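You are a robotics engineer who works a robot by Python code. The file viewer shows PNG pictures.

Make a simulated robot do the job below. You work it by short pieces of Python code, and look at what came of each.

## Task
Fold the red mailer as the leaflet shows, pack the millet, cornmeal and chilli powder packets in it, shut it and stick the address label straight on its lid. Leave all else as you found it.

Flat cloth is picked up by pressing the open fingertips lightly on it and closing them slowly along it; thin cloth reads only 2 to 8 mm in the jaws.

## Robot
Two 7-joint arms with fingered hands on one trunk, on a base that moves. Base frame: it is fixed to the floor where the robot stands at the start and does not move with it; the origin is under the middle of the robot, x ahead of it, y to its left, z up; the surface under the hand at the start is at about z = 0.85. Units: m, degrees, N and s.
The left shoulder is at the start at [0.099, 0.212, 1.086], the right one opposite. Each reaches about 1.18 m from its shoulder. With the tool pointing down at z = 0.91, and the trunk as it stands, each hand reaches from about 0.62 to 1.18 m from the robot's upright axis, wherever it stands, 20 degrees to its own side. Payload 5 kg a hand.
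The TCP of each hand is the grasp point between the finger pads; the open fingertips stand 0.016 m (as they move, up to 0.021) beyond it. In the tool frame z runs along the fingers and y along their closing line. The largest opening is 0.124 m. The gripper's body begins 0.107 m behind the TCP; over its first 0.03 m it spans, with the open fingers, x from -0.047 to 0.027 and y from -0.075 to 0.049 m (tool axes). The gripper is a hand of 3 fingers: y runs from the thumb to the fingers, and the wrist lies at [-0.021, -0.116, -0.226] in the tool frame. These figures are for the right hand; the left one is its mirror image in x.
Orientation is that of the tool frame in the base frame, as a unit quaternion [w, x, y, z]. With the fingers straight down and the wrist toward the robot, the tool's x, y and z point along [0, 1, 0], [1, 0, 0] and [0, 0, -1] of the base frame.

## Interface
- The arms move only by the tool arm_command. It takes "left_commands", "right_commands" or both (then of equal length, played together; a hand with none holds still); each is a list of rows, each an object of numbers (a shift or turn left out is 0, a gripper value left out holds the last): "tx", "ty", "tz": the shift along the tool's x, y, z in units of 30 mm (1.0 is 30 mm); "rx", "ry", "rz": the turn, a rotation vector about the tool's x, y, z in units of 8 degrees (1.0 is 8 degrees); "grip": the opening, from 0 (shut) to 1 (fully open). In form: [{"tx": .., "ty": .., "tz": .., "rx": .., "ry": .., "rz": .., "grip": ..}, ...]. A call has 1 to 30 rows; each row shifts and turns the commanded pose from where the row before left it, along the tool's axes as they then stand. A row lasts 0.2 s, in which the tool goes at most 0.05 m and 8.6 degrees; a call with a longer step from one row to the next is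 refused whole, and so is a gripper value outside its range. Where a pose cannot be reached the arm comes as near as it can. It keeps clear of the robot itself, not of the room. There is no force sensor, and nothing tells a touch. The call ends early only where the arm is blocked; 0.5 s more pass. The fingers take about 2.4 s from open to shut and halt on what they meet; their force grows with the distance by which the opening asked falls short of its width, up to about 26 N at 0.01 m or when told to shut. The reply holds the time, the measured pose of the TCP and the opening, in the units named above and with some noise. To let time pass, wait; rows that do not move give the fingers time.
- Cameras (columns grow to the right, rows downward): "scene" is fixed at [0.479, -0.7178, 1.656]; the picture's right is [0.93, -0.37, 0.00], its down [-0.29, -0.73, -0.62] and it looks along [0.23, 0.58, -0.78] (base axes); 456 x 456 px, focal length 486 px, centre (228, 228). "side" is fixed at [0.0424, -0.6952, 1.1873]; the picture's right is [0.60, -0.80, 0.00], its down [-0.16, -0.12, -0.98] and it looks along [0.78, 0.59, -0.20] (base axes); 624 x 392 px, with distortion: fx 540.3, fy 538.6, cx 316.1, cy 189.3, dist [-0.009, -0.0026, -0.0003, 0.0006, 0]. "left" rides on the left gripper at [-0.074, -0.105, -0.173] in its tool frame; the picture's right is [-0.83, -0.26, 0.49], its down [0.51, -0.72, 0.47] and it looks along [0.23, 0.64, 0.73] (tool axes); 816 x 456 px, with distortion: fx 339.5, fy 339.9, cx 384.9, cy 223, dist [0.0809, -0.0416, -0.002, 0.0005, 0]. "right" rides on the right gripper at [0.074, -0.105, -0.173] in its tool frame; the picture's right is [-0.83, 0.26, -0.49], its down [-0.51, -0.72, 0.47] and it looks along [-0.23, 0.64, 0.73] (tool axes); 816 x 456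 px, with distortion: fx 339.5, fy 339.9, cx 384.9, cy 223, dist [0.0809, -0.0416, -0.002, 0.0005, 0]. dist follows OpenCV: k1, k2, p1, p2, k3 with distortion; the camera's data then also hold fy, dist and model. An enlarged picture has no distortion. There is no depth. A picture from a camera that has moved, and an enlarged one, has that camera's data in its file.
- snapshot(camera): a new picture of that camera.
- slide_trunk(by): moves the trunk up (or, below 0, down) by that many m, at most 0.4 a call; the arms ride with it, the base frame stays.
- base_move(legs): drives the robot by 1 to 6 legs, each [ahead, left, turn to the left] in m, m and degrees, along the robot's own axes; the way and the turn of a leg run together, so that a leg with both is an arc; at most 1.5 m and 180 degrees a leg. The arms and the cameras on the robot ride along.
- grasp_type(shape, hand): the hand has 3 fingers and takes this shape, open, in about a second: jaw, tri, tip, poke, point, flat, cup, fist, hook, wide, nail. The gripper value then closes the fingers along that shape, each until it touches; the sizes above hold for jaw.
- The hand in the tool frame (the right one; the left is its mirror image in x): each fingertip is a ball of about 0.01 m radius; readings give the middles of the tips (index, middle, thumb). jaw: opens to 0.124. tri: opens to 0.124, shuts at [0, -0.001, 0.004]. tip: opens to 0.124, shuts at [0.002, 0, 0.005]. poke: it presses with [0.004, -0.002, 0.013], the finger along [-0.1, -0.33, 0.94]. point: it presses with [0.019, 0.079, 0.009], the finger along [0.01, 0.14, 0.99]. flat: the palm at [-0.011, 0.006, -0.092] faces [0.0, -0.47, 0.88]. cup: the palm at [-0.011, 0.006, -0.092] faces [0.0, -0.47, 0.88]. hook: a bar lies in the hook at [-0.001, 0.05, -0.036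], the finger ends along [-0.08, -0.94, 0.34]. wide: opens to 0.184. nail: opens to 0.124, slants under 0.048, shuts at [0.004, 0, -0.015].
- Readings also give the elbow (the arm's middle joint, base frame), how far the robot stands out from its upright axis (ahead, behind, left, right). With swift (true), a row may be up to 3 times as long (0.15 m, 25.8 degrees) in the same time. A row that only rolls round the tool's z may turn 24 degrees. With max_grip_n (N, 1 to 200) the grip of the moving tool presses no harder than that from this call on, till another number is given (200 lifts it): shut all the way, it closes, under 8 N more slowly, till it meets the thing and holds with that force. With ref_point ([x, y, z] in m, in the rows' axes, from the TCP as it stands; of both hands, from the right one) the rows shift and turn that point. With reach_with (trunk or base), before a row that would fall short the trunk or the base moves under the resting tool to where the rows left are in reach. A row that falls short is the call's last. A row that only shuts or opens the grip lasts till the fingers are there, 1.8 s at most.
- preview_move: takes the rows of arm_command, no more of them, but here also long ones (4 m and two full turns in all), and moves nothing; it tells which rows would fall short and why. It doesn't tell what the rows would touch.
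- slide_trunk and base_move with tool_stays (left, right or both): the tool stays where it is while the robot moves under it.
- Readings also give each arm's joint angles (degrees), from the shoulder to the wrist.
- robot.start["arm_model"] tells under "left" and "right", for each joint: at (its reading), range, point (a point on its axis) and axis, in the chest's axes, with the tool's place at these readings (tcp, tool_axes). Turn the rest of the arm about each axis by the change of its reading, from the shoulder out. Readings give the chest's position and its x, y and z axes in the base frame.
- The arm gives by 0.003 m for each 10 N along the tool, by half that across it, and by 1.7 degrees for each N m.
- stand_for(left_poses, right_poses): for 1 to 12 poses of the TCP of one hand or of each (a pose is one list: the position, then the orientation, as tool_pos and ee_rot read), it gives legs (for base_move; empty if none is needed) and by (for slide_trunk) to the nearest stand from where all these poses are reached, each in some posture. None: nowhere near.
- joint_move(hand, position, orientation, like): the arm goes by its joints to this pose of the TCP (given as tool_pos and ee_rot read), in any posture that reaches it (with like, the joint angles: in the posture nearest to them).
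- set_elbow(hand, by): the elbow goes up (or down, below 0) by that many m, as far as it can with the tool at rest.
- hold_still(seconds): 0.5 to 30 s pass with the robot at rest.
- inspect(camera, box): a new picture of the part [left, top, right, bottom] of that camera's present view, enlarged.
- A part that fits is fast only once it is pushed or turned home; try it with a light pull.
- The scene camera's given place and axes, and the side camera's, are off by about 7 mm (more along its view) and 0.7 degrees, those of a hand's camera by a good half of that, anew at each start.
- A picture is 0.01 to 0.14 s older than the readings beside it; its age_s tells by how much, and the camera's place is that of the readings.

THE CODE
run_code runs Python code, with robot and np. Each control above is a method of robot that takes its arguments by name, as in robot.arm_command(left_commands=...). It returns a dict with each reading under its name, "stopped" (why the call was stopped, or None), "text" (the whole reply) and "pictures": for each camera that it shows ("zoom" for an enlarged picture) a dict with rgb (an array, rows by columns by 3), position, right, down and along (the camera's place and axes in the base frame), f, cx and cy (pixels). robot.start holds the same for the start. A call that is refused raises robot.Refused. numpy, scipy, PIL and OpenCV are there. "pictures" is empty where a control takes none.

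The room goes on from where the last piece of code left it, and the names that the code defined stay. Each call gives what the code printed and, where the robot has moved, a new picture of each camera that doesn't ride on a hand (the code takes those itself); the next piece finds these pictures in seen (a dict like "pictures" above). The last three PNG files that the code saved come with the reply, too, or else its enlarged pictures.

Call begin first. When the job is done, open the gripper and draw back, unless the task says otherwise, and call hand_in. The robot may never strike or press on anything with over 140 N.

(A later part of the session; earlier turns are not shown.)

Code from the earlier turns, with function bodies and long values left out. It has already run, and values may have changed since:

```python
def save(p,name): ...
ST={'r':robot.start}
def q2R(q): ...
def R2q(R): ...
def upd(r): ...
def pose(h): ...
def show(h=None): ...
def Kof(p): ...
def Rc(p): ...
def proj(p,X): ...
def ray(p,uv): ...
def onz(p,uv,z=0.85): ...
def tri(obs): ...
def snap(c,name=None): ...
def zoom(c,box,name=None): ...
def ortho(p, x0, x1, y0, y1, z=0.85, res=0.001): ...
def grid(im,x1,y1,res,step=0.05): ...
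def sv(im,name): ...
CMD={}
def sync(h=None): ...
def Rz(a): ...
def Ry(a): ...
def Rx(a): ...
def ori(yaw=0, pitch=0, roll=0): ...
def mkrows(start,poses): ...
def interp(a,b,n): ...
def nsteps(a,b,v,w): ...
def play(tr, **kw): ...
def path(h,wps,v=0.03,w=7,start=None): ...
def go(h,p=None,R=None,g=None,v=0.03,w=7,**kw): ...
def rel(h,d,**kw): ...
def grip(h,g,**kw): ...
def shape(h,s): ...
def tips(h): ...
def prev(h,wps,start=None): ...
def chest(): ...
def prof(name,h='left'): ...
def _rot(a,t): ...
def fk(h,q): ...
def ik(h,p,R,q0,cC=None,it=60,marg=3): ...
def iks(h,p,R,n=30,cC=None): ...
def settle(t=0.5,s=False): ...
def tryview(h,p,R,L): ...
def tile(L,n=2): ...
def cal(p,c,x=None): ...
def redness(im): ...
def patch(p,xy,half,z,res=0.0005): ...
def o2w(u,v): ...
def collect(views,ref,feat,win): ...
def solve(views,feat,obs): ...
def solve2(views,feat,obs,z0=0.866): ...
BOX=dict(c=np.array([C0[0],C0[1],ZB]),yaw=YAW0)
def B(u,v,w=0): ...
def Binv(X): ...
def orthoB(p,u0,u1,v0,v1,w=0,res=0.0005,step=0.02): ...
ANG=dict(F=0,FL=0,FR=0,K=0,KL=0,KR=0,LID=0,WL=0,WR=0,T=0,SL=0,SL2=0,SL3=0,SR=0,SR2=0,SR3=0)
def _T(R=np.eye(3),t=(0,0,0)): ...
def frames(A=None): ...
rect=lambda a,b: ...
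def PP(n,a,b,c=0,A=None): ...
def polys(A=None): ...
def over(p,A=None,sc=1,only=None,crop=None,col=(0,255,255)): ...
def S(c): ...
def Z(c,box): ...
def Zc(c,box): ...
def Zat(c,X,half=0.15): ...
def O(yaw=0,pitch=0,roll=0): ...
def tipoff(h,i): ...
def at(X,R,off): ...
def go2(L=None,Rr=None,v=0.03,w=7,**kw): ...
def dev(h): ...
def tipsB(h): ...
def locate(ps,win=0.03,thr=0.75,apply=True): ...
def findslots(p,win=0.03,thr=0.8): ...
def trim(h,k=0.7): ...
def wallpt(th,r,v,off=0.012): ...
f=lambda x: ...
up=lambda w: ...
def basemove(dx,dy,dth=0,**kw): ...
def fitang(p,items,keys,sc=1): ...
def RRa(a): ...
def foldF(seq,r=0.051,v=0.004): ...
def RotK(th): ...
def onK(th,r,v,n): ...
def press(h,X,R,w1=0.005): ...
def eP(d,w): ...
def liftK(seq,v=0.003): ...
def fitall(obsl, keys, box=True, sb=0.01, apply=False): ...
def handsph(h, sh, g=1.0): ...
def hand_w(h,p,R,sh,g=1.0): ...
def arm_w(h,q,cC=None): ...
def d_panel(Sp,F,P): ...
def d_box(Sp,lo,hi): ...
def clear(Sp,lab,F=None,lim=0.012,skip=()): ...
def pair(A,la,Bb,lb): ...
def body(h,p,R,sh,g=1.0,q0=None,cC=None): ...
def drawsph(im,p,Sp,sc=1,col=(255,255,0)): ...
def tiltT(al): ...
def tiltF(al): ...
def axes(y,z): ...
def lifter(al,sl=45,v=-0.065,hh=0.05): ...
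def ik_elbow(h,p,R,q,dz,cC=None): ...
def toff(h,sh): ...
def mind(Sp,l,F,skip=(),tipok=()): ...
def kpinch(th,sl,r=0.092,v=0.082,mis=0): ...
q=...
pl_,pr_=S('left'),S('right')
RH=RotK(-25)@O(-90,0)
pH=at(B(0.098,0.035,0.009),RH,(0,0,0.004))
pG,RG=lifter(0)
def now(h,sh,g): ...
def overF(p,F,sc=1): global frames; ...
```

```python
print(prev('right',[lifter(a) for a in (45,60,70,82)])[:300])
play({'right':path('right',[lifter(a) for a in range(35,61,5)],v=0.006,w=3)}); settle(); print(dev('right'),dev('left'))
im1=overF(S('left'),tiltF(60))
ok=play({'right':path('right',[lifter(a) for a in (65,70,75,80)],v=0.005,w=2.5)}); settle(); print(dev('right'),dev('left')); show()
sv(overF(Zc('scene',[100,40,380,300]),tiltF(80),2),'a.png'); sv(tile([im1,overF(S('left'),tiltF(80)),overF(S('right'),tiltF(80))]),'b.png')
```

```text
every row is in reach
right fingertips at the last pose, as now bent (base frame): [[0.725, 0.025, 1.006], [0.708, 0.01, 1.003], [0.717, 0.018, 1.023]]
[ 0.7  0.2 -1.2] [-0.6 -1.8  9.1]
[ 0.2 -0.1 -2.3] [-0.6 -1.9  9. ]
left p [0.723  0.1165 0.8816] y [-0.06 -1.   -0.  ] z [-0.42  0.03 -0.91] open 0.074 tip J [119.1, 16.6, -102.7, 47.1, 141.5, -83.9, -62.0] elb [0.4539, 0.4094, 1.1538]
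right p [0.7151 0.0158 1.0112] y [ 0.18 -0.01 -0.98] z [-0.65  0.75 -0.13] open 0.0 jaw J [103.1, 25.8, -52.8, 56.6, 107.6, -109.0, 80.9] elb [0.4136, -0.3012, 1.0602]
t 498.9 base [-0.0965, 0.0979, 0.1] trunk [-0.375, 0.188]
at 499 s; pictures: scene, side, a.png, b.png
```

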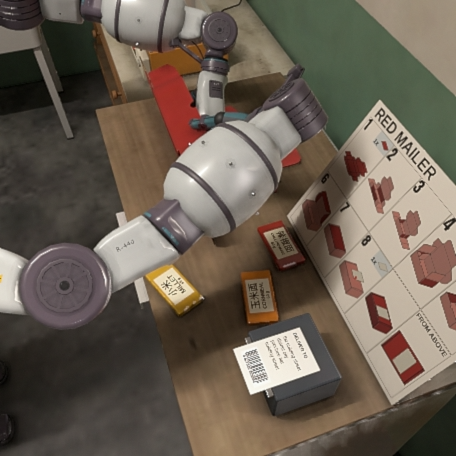

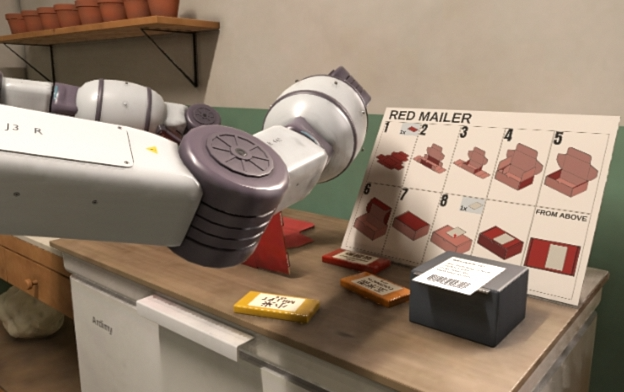

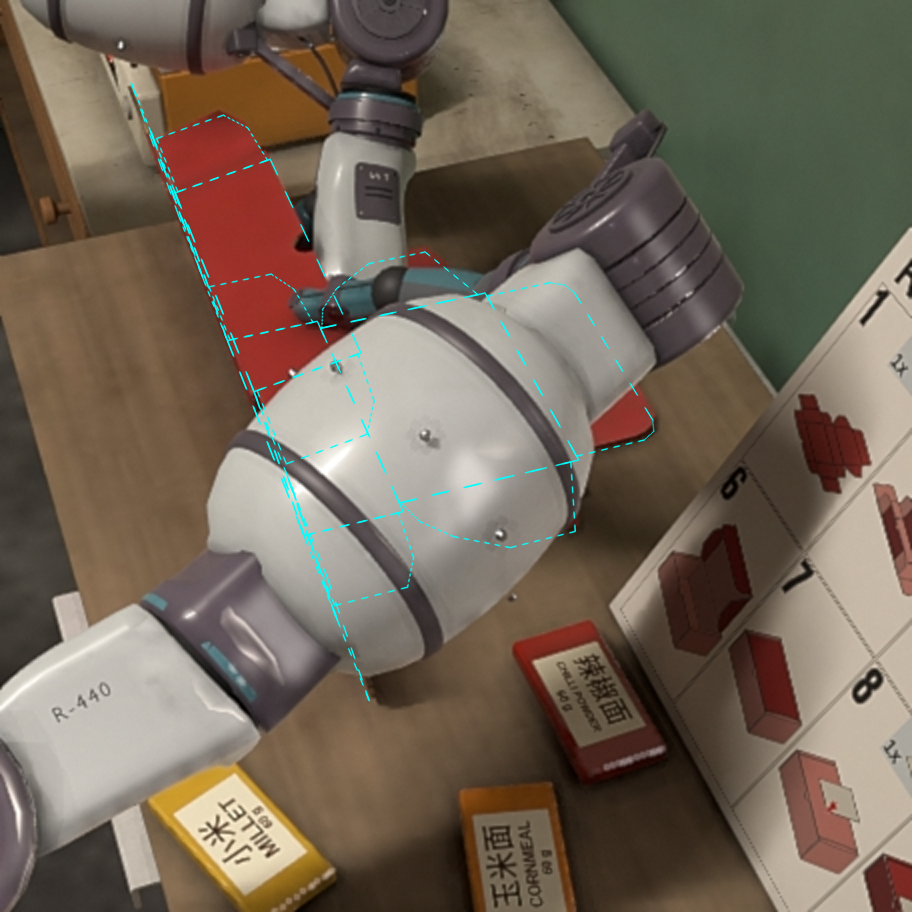

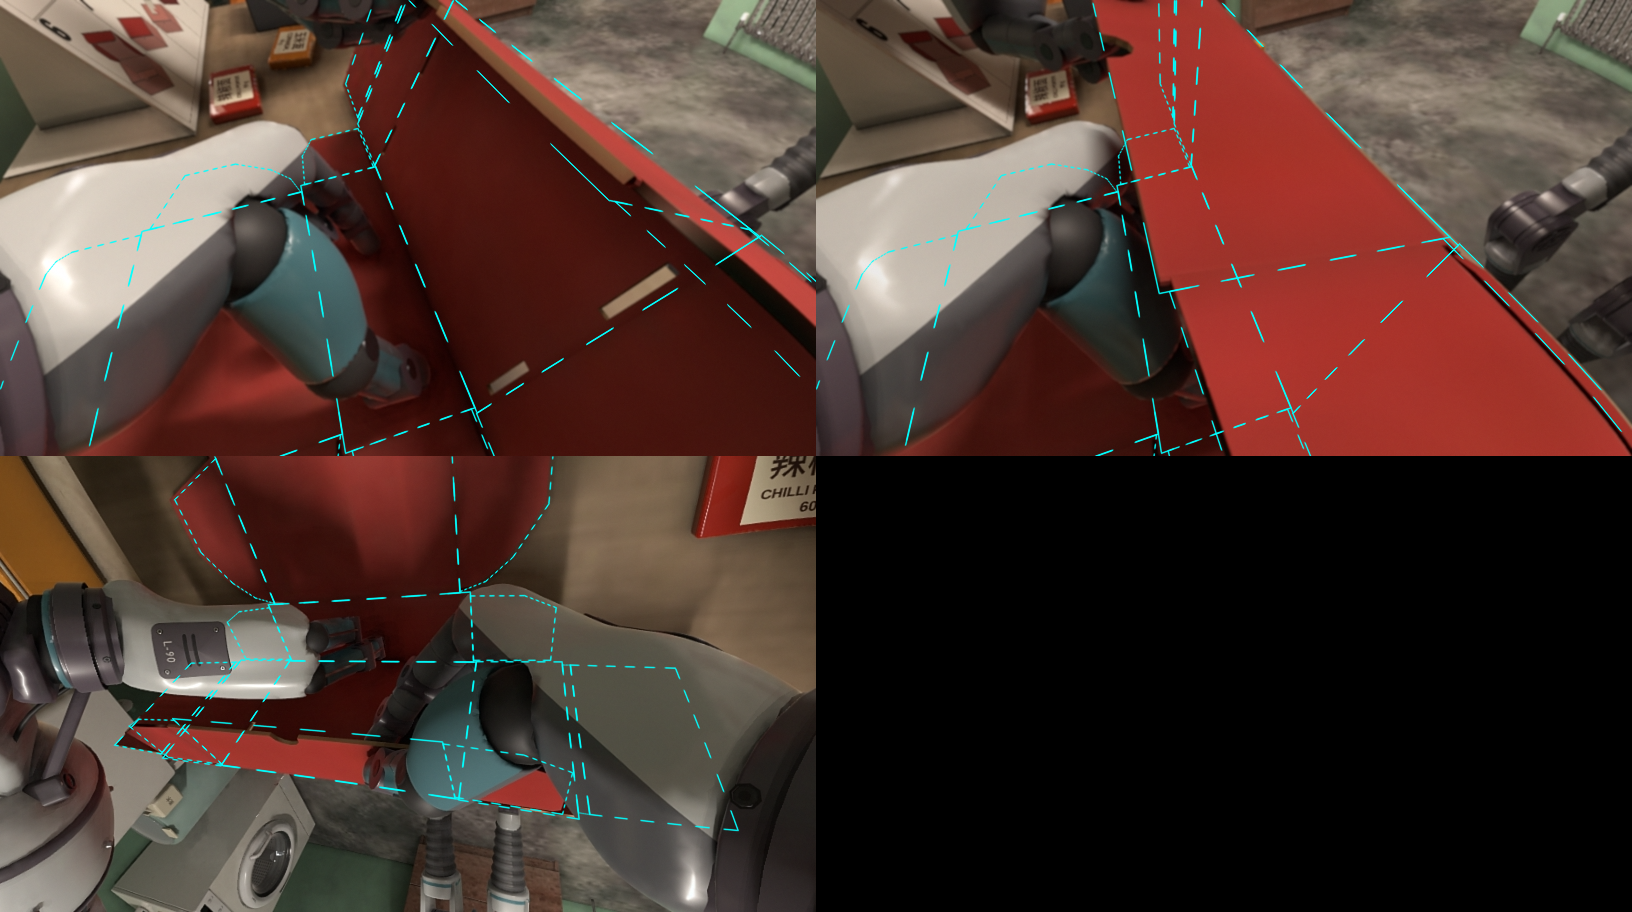

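```python
play({'right':path('right',[lifter(a) for a in (75,70,65,60,55,50,46)],v=0.008,w=3)}); settle()
p,R=CMD['left']; play({'left':path('left',[(p-0.015*R[:,2],R)],v=0.005)})
play({'left':path('left',[(p-0.09*R[:,2],R),(B(0.15,0.16,0.17),RotK(-10)@O(-85,0)),(B(0.08,0.28,0.2),O(-70,5))],v=0.025)}); settle()
play({'right':path('right',[lifter(a) for a in (40,35,30,25,20,15,10,5,2,0)],v=0.008,w=3)}); settle(); print(dev('right'))
grip('right',0.35); settle()
ANG['K']=47
pl_,pr_=S('left'),S('right'); locate([pl_,pr_],0.008)
zs=Zc('scene',[80,40,340,300]); sv(over(zs,sc=2),'a.png'); sv(tile([over(pl_),over(pr_)]),'b.png'); show()
```

```text
dev right [ 2.5  0.4 -0.4] mm 0.1 deg
[ 2.5  0.5 -0.3]
[(0, [-0.0025, -0.001], 0.91), (0, [0.0005, 0.0005], 0.94)]
too few
left p [0.7186 0.3654 1.0663] y [ 0.29 -0.95  0.08] z [ 0.02 -0.08 -1.  ] open 0.0746 tip J [134.3, 53.1, -97.9, 80.7, 129.2, -65.7, -52.2] elb [0.2905, 0.6696, 1.2487]
right p [0.5496 0.0266 0.9184] y [ 1.   -0.06  0.  ] z [ 0.04  0.71 -0.71] open 0.0409 jaw J [71.2, 57.6, -49.0, 130.2, 45.6, -50.9, 86.3] elb [0.1812, -0.5066, 0.9807]
t 515.3 base [-0.0965, 0.0979, 0.1] trunk [-0.375, 0.188]
at 515 s; pictures: scene, side, a.png, b.png
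```

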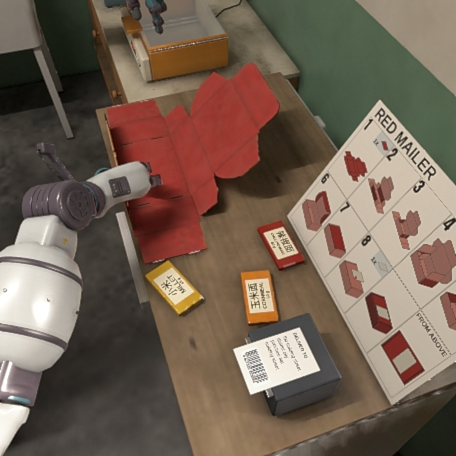

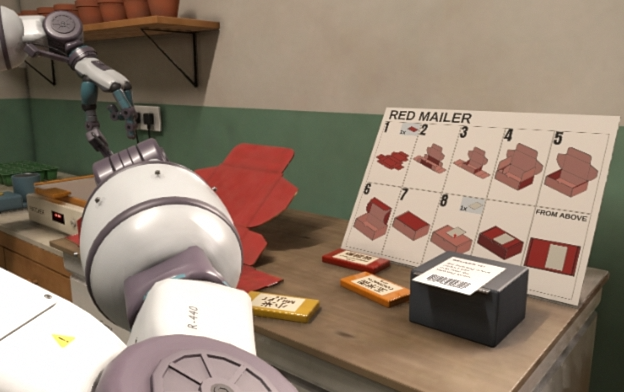

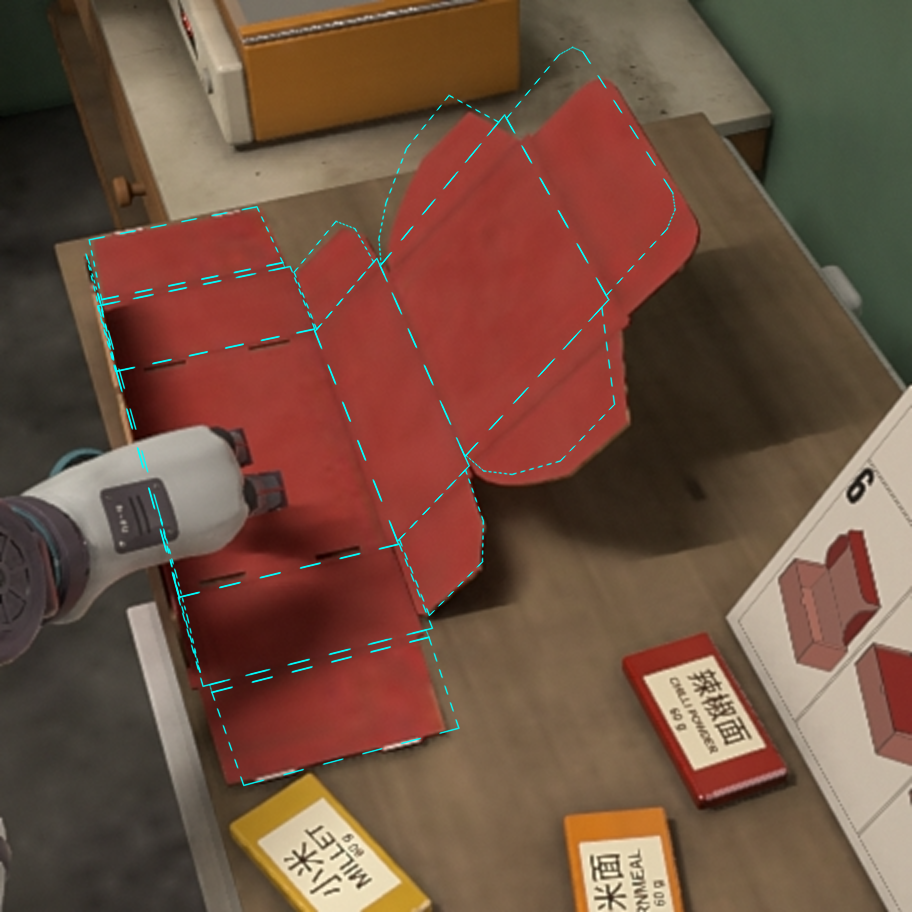

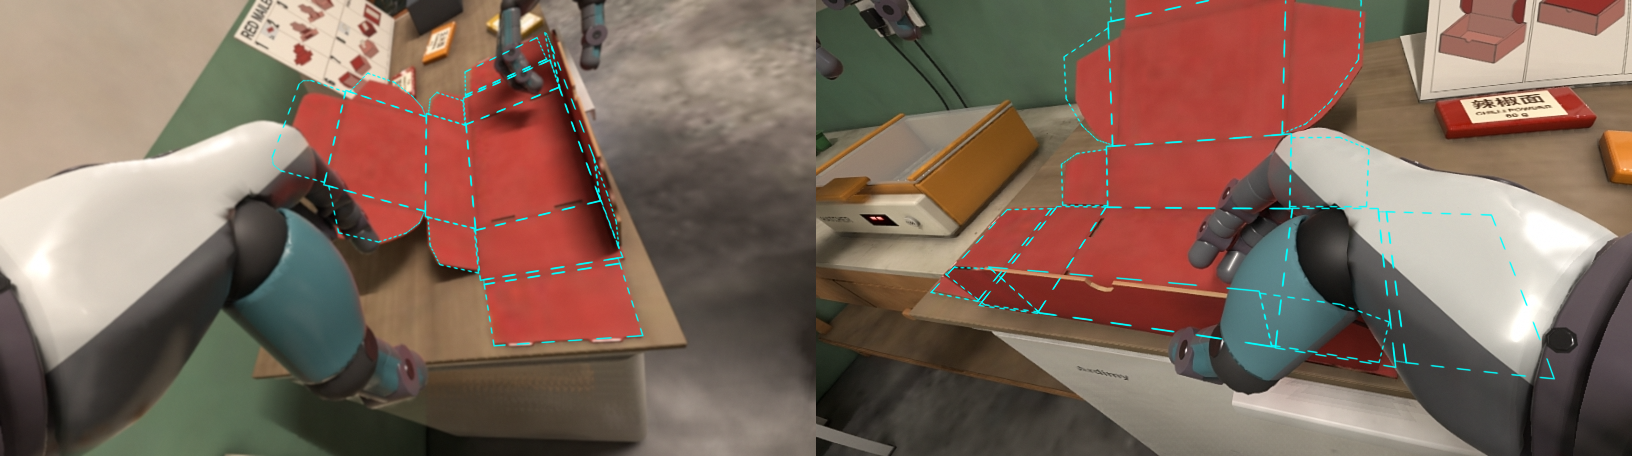

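```python
locate([zs,pl_],0.012,0.75)
grip('right',0.0); settle()
p,R=CMD['right']; Rr=Rz(1.5); c=BOX['c'].copy(); d=np.array([0.02,0.022,0])
go('right',c+d+Rr@(p-c)+up(0.001),Rr@R,v=0.005); settle(); grip('right',0.35)
BOX['c']=c+d; BOX['yaw']+=1.5
p,R=CMD['right']; go('right',p-0.05*R[:,2]+up(0.02),v=0.015); grip('right',0.6)
go('right',B(-0.04,-0.04,0.13),O(86,1)); settle(); trim('right')
ANG['K']=44;ANG['LID']=-2
pl_,pr_=S('left'),S('right'); zs=Zc('scene',[80,30,340,290]); locate([pl_,pr_,zs],0.012)
sv(over(zs,sc=2),'a.png'); sv(over(pl_,sc=1.5),'b.png')
```

```text
[(0, [-0.0005, -0.0015], 0.9), (2, [-0.0055, -0.0015], 0.8), (0, [-0.0025, -0.001], 0.91)]
shift [-0.0035 -0.0006 -1.1266] res 0.001
{'c': array([0.6185, 0.089 , 0.8659]), 'yaw': np.float64(-4.571088083827278)}
  dev right [ 3.2 -0.5 -0.3] mm 0.3 deg
[(0, [-0.004, 0.003], 0.92), (3, [0.004, 0.0015], 0.75)]
shift [-0.      0.0022  2.1601] res 0.0005
{'c': array([0.6386, 0.1133, 0.8659]), 'yaw': np.float64(-0.9110168692461476)}
at 529 s; pictures: scene, side, a.png, b.png
```

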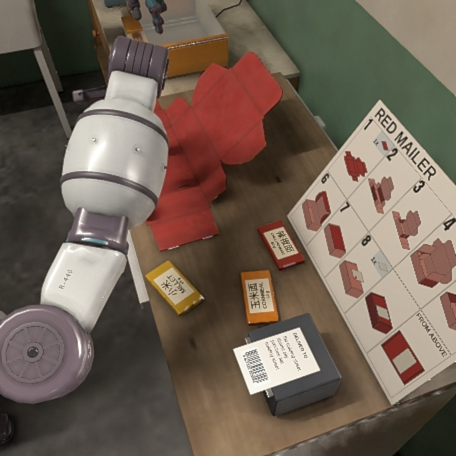

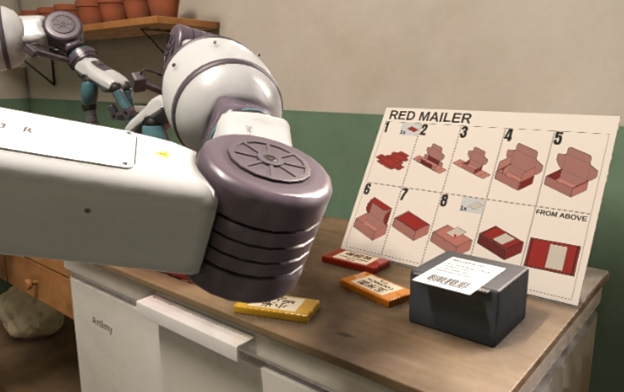

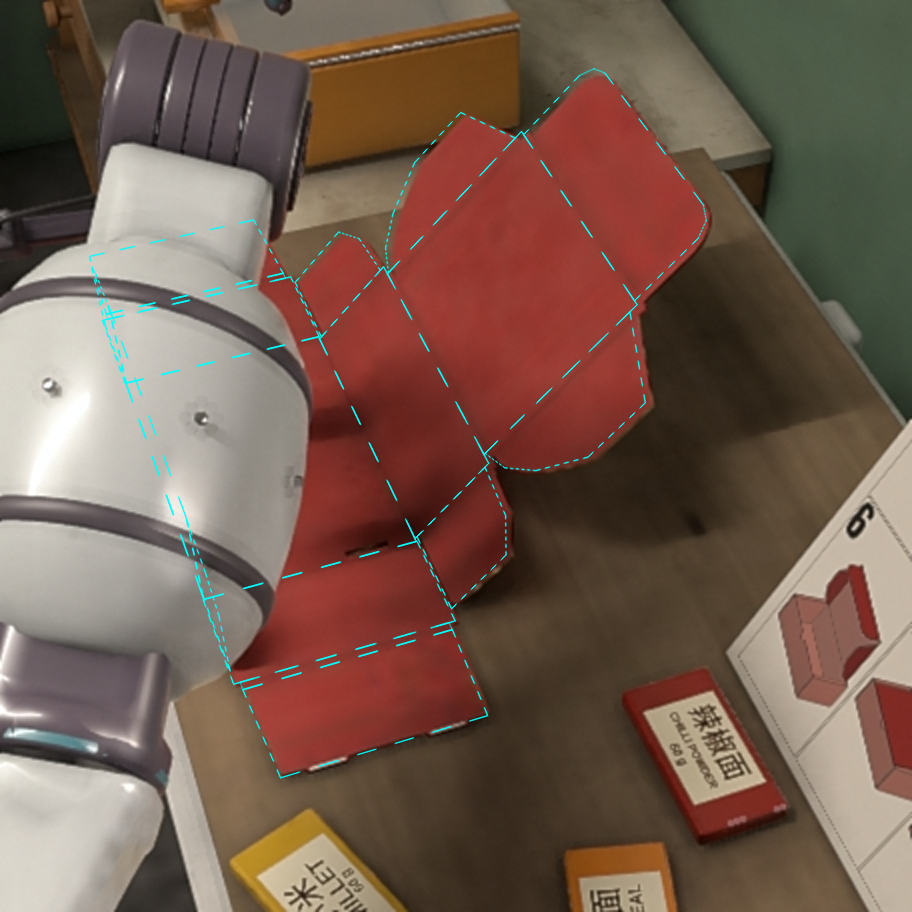

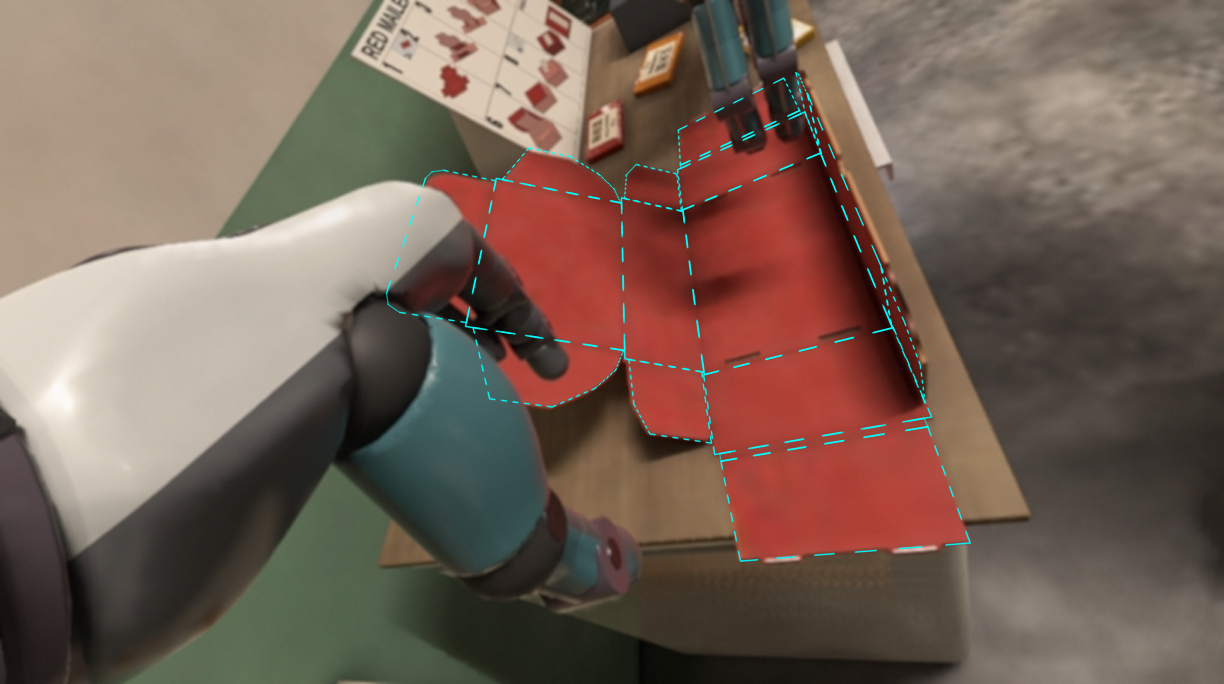

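```python
ANG['K']=43.5; ANG['F']=87
shape('left','jaw'); grip('left',0.3)
def kp(th,back=0,dr=0): 
    p,R=kpinch(th,28,0.094+dr,0.086); return p-back*R[:,2],R
q=ST['r']['left_joint angles']
for th,back,g in [(43,0.13,0.3),(43,0.09,0.3),(43,0.05,0.3),(43,0,0.3),(70,0,0),(100,0,0),(120,0,0),(131,0,0),(135,0,0)]:
    F=frames(dict(K=th)); Sp,l,q,ok=body('left',*kp(th,back),'jaw',g,q); print(th,back,ok,q.round(0),clear(Sp,l,F,0.03,('LID','K')))
print(prev('left',[kp(43,0.13),kp(43),kp(70),kp(100),kp(131)])[:400])
```

```text
43 0.13 True [ 126.   37. -113.   51.  153.  -66.   38.] {}
43 0.09 True [ 127.   38. -113.   58.  152.  -61.   41.] {'WL': ('ixT', 16)}
43 0.05 True [ 127.   38. -114.   63.  151.  -56.   43.] {'WL': ('ixT', 16)}
43 0 True [ 127.   38. -115.   69.  150.  -50.   46.] {'KL': ('mdT', 23), 'WL': ('palm', 8), 'table': ('md0', 17)}
70 0 True [ 129.   49. -114.   90.  140.  -24.   37.] {'KL': ('mdT', 9), 'WL': ('ix1', -2)}
100 0 True [ 115.   59. -101.  106.  126.   -0.   20.] {'KL': ('mdT', 9), 'WL': ('ix1', -2)}
120 0 True [ 89.  62. -77. 110.  86.   8.  35.] {'KL': ('mdT', 9), 'WL': ('ix1', -2)}
131 0 True [ 87.  62. -79. 110.  76.  20.  34.] {'F': ('th1', 29), 'FL': ('th0', 14), 'KL': ('mdT', 9), 'WL': ('ix1', -2)}
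135 0 True [ 86.  61. -80. 109.  73.  24.  34.] {'F': ('th1', 24), 'FL': ('th0', 4), 'KL': ('mdT', 9), 'WL': ('ix1', -2), 'SL3': ('J7', 30), 'table': ('J7', 23)}
every row is in reach
left fingertips at the last pose, as now bent (base frame): [[0.666, 0.194, 0.962], [0.679, 0.205, 0.947], [0.626, 0.2, 0.919]]
at 533 s; pictures: scene, side
```

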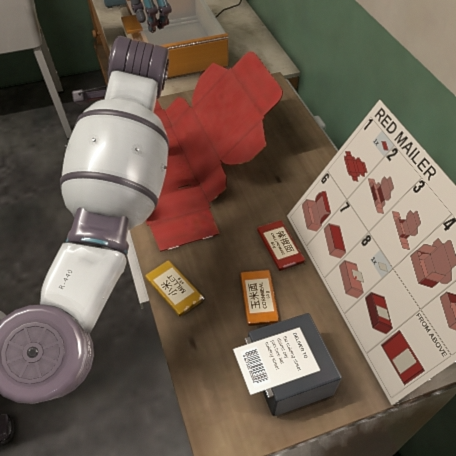

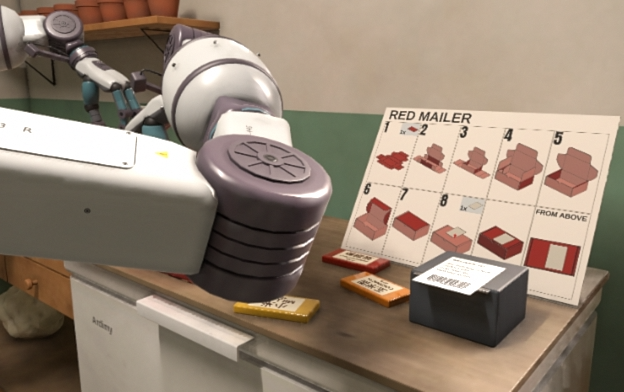

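```python
press('right',B(-0.022,-0.025,0),O(86,1),0.006)
p,R=kp(43,0.13); go('left',p+up(0.02),R); upd(robot.set_elbow(hand='left',by=-0.13)); settle(); go('left',p,R); settle(); trim('left'); show('left')
q=ST['r']['left_joint angles']
for th,back,g in [(43,0,0.3),(70,0,0),(100,0,0),(120,0,0),(131,0,0)]:
    F=frames(dict(K=th)); Sp,l,q,ok=body('left',*kp(th,back),'jaw',g,q); print(th,back,ok,q.round(0),clear(Sp,l,F,0.03,('LID','K','WL','KL')))
im0=over(S('left'))
go('left',*kp(43,0.06),v=0.012); settle(); im1=over(S('left'))
sv(tile([im0,im1]),'a.png')
```

```text
dev right [-0.8  0.3  9.1] mm 0.7 deg
hold right [[-0.0284, 0.0227, 0.0104], [-0.0045, 0.0213, 0.0107], [-0.0263, -0.0715, 0.0116]] [-0.7  0.3  9. ]
left p [0.827  0.3153 0.973 ] y [ 0.69 -0.01 -0.73] z [-0.36 -0.88 -0.32] open 0.038 jaw J [98.4, 32.3, -43.0, 50.9, 96.6, -86.9, 52.8] elb [0.3768, 0.5438, 1.0412]
t 545.4 base [-0.0965, 0.0979, 0.1] trunk [-0.375, 0.188]
43 0 True [ 90.  32. -45.  69.  94. -78.  65.] {'table': ('md0', 17)}
70 0 True [ 81.  41. -40.  90.  86. -59.  59.] {}
100 0 True [ 67.  47. -35. 105.  79. -34.  44.] {}
120 0 True [ 58.  49. -34. 110.  89. -15.  17.] {}
131 0 True [ 48.  41. -22. 109. 107. -18. -16.] {'F': ('th1', 29), 'FL': ('th0', 14), 'table': ('J6', 26)}
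at 548 s; pictures: scene, side, a.png
```

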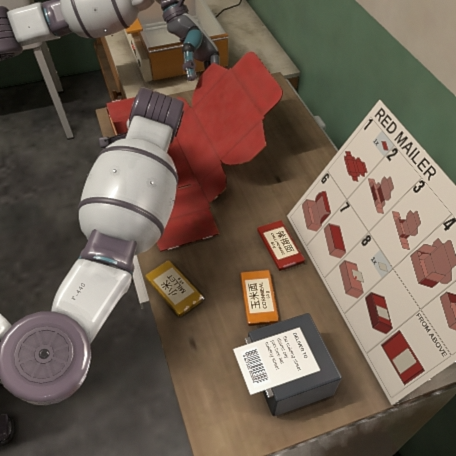

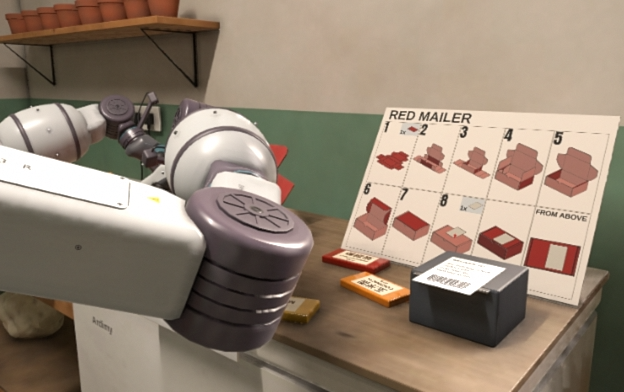

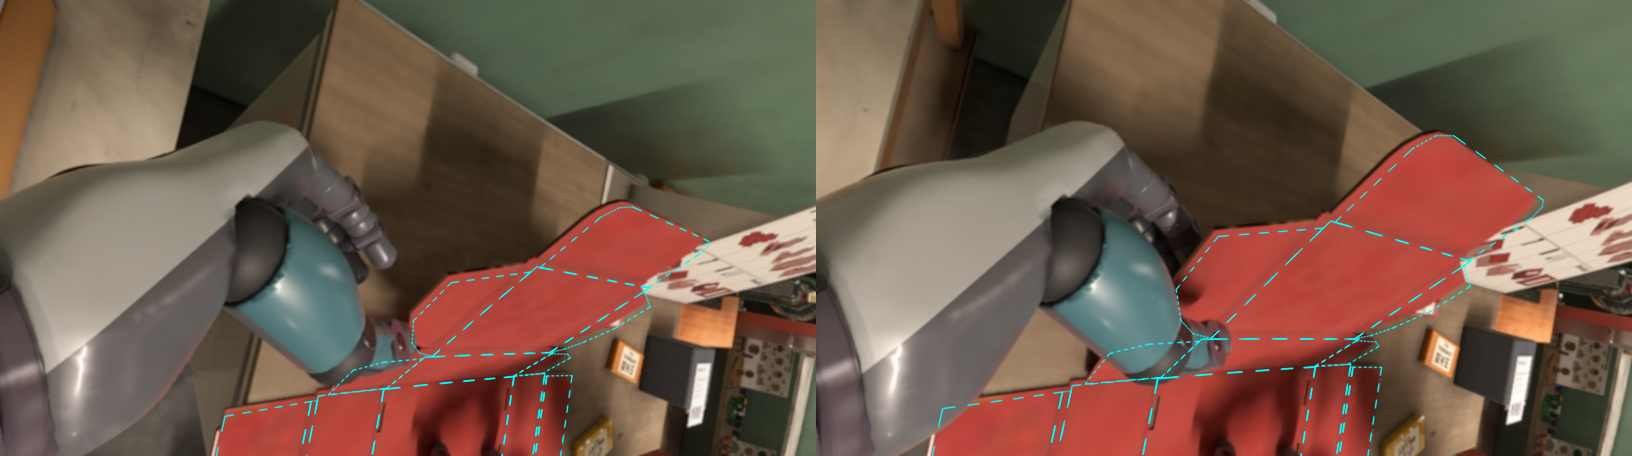

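```python
go('left',*kp(43,0),v=0.008); settle(); grip('left',0.0,max_grip_n=20); settle(); print(tipsB('left'),dev('left'))
play({'left':path('left',[kp(a) for a in range(47,76,4)],v=0.006,w=3)}); settle(); print(dev('left'),dev('right'))
im0=over(S('left'),dict(K=75))
play({'left':path('left',[kp(a) for a in (80,85,90,94,98)],v=0.006,w=3)}); settle(); print(dev('left'),dev('right'),ST['r']['left_joint angles'])
sv(tile([im0,over(S('left'),dict(K=98)),over(S('right'),dict(K=98))]),'a.png')
```

```text
[[0.1476 0.0791 0.0631]
 [0.1352 0.0907 0.0484]
 [0.1329 0.0841 0.0721]] [-0.4 -2.4  0.7]
[-0.1 -0.5 -0.2] [-0.8  0.1  9.4]
  dev left [ 1.7 -1.5 -1.4] mm 0.3 deg
[ 1.7 -1.4 -1.5] [-0.9  0.1  9.1] [66.2, 44.8, -32.3, 104.6, 78.2, -37.6, 44.9]
at 560 s; pictures: scene, side, a.png
```

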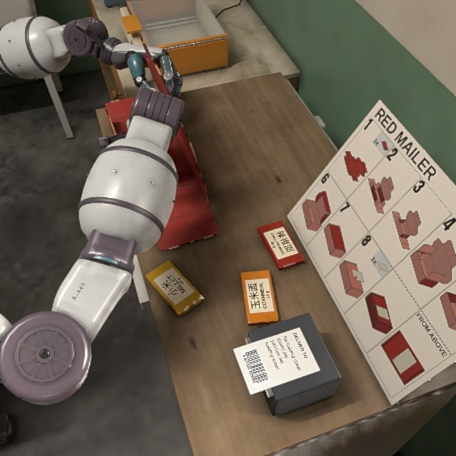

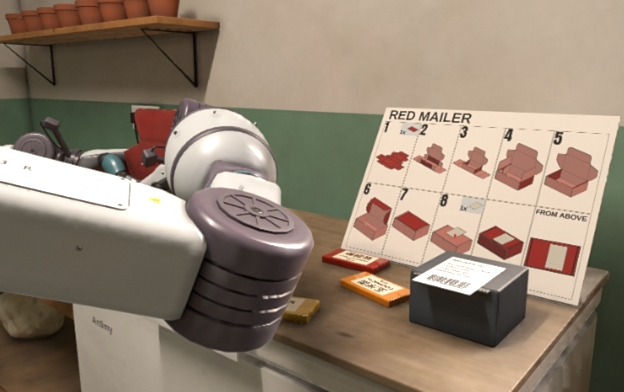

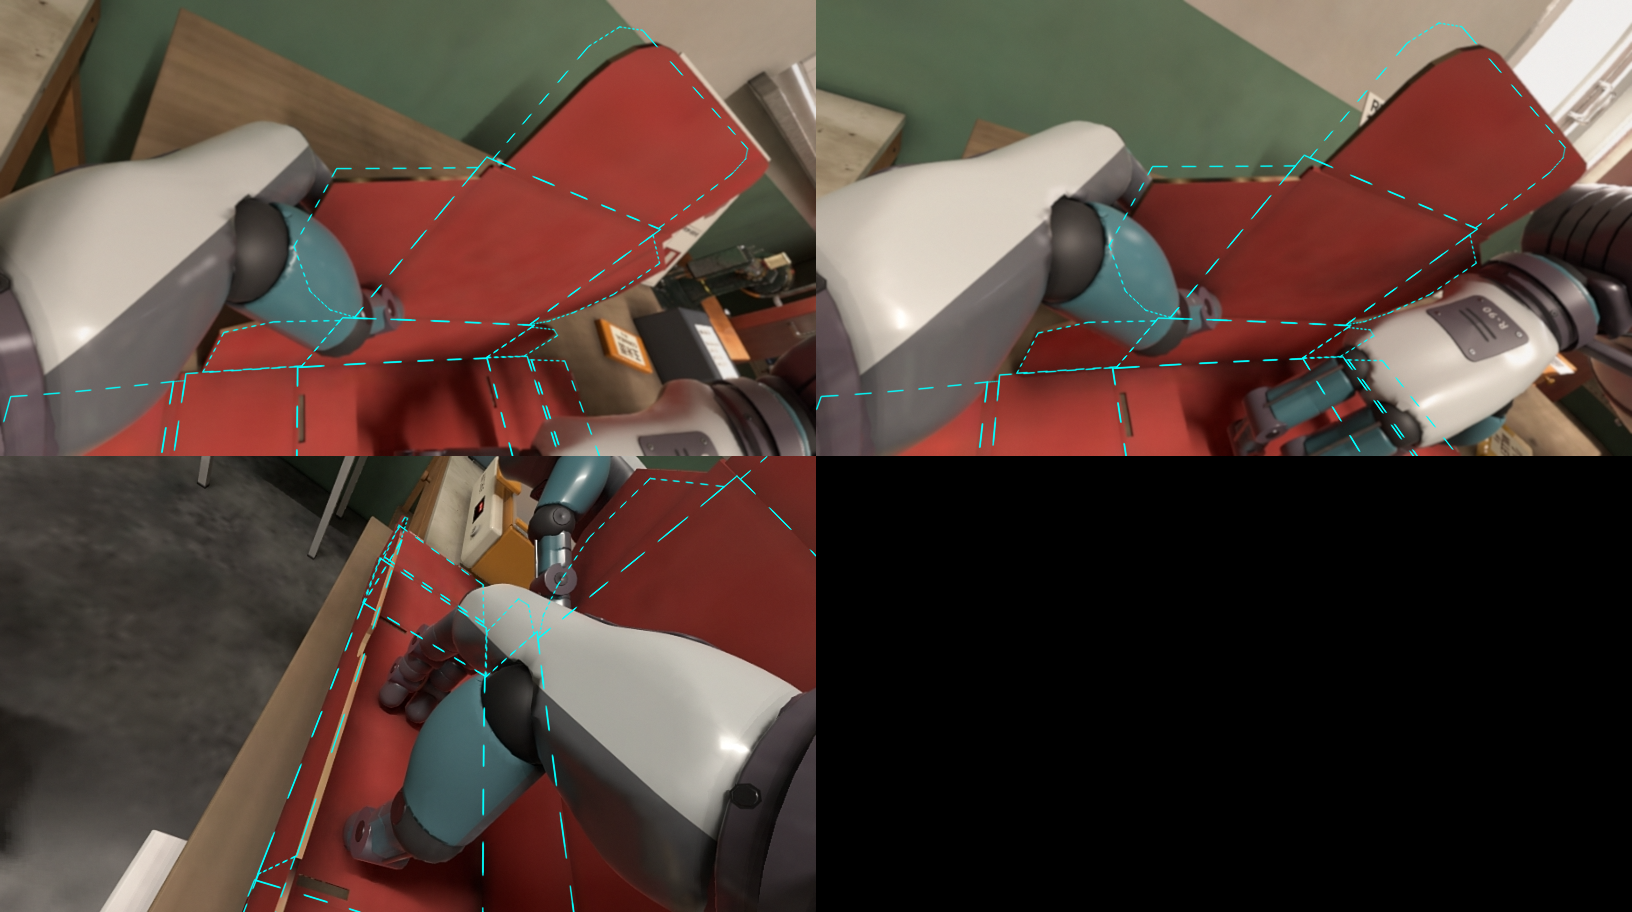

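```python
play({'left':path('left',[kp(a) for a in (92,85,78,70,63)],v=0.008,w=4)}); settle()
F=frames(dict(K=131,LID=3)); SLp,ll,_,_=body('left',*kp(131),'jaw',0)
for lam in [30,40]:
  for g in [0.6]:
    R=RotK(lam)@O(90,0); p=at(B(-0.083,0.015,0.014),R,(0,0,0.004))
    Sp,l,q,ok=body('right',p,R,'tip',g); print(lam,ok,q.round(0),clear(Sp,l,F,0.03),pair(Sp,l,SLp,ll))
```

```text
30 True [ 92.  40. -70. 123.  54. -59. -19.] {'floor': ('ixT', 10), 'F': ('thT', 1), 'T': ('J7', 3), 'table': ('ixT', 6)} ('md0', 'th1', 65)
40 True [ 90.  41. -71. 128.  40. -58. -17.] {'floor': ('ixT', 10), 'F': ('thT', 1), 'table': ('ixT', 6)} ('md0', 'th1', 72)
at 563 s; pictures: scene, side
```

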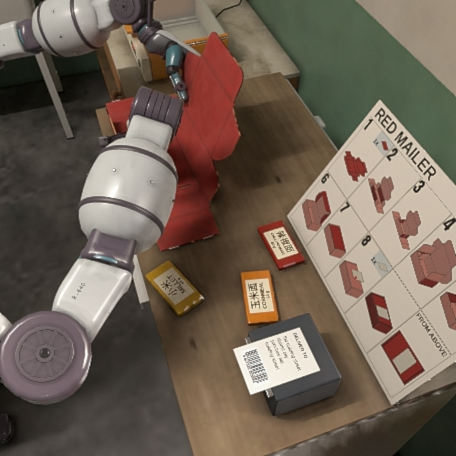

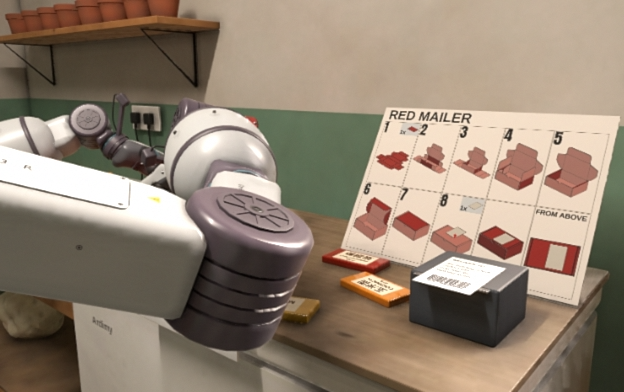

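```python
rel('right',[0,0,0.02],v=0.006); rel('right',[0,0,0.09]); shape('right','tip'); grip('right',0.6)
RS=RotK(42)@O(90,0); pS=at(B(-0.0835,0.03,0.014),RS,(0,0,0.004))
wp=[(at(B(-0.105,0.03,0.11),RS,(0,0,0.004)),RS),(at(B(-0.105,0.03,0.016),RS,(0,0,0.004)),RS)]
print(prev('right',wp+[(pS,RS)])[:200])
play({'right':path('right',wp,v=0.02)}); settle(); trim('right'); go('right',pS,v=0.005); settle(); print(tipsB('right'),dev('right'))
def kq(a): return kp(a,0,-0.0015*np.clip((a-70)/20,0,1))
play({'left':path('left',[kq(a) for a in (70,80,90,98,105,110)],v=0.006,w=3)}); settle(); print(dev('left'),dev('right'))
im0=over(S('left'),dict(K=109,LID=4))
play({'left':path('left',[kq(a) for a in (115,120,124,128)],v=0.005,w=2.5)}); settle(); print(dev('left'),dev('right'),ST['r']['left_joint angles'])
pl1=S('left'); zs=Zc('scene',[60,30,300,270]); sv(over(zs,dict(K=127,LID=4),sc=2),'b.png')
sv(tile([im0,over(pl1,dict(K=127,LID=4)),over(S('right'),dict(K=127,LID=4))]),'a.png')
```

```text
every row is in reach
right fingertips at the last pose, as now bent (base frame): [[0.558, 0.191, 0.879], [0.525, 0.141, 0.934], [0.555, 0.095, 0.88]]
[[-0.084   0.0771  0.0136]
 [-0.1161  0.0258  0.0676]
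 [-0.0848 -0.0191  0.0146]] [-1.4  0.3  0.3]
[ 2.2 -0.2 -0.6] [-1.4  0.6  0.5]
[0.7 0.1 0.8] [-1.4  0.5  0.6] [49.0, 40.9, -22.5, 109.3, 100.3, -19.1, -6.9]
at 580 s; pictures: scene, side, b.png, a.png
```

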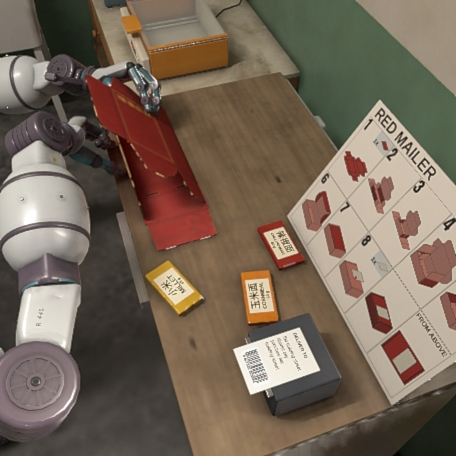

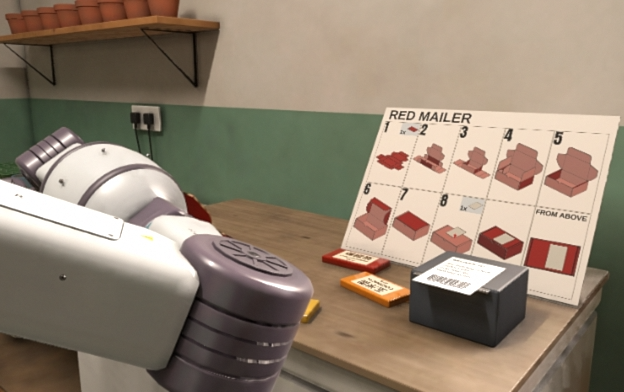

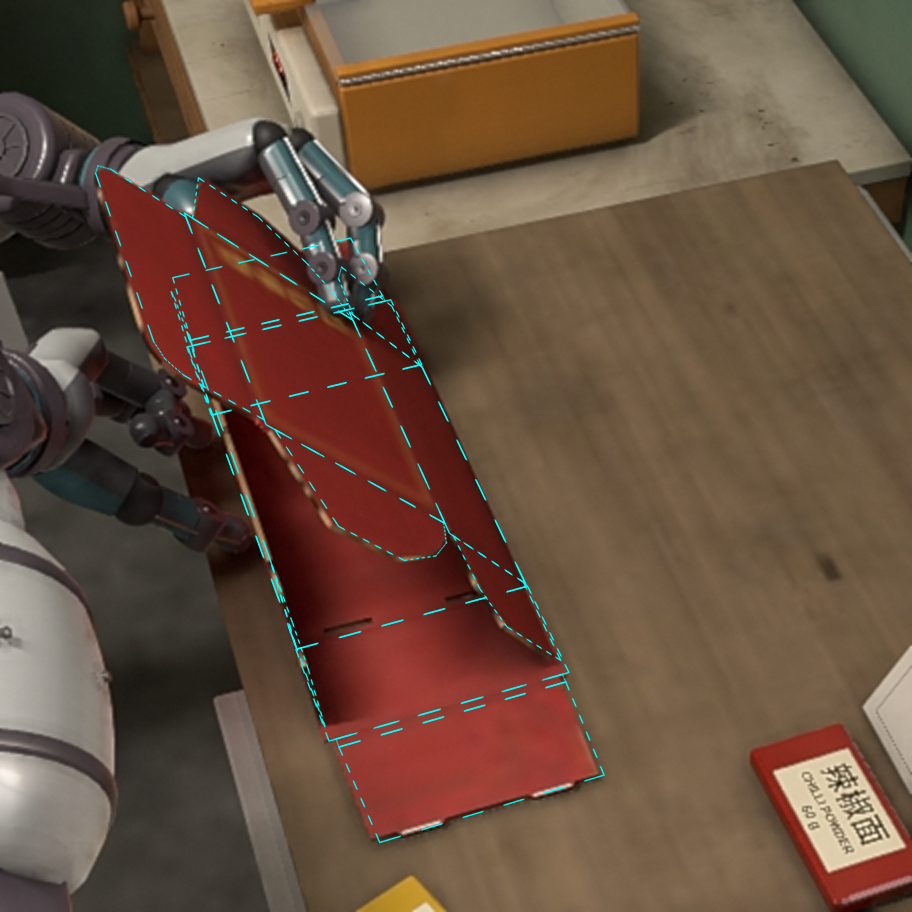

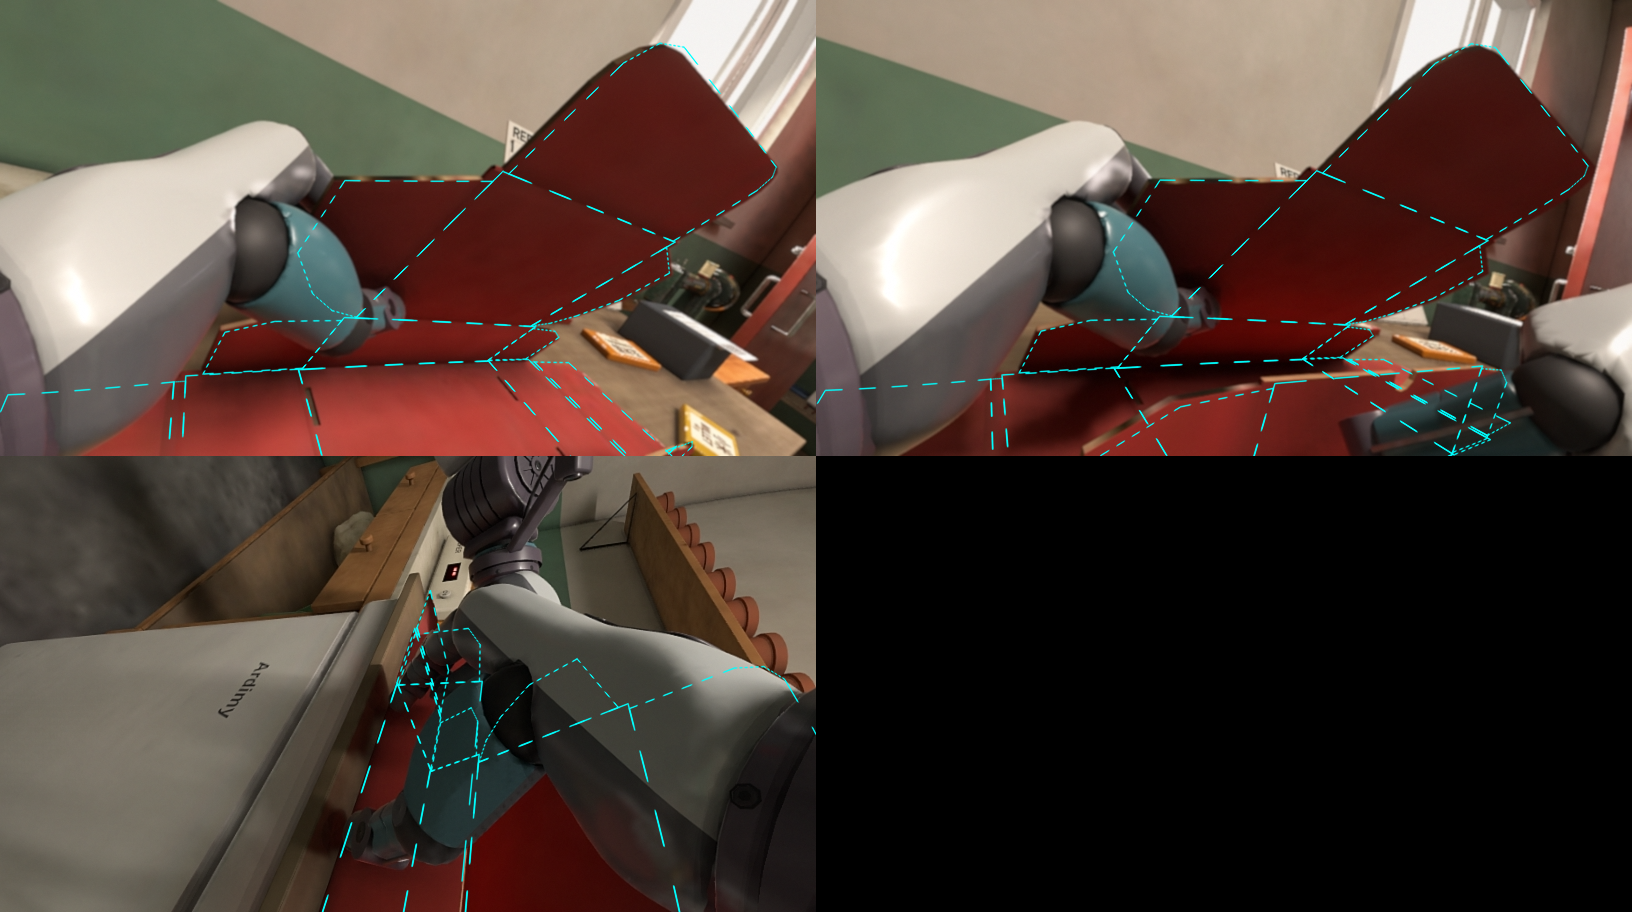

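```python
play({'left':path('left',[kq(a) for a in (120,112,104,96,90,87)],v=0.008,w=3)}); settle(); grip('left',0.35); settle(1.0)
ANG['K']=87; ANG['LID']=0
pl1=S('left'); zs=Zc('scene',[60,20,300,260]); sv(over(zs,sc=2),'b.png'); sv(over(pl1,sc=1.5),'a.png')
```

```text
at 587 s; pictures: scene, side, b.png, a.png
```

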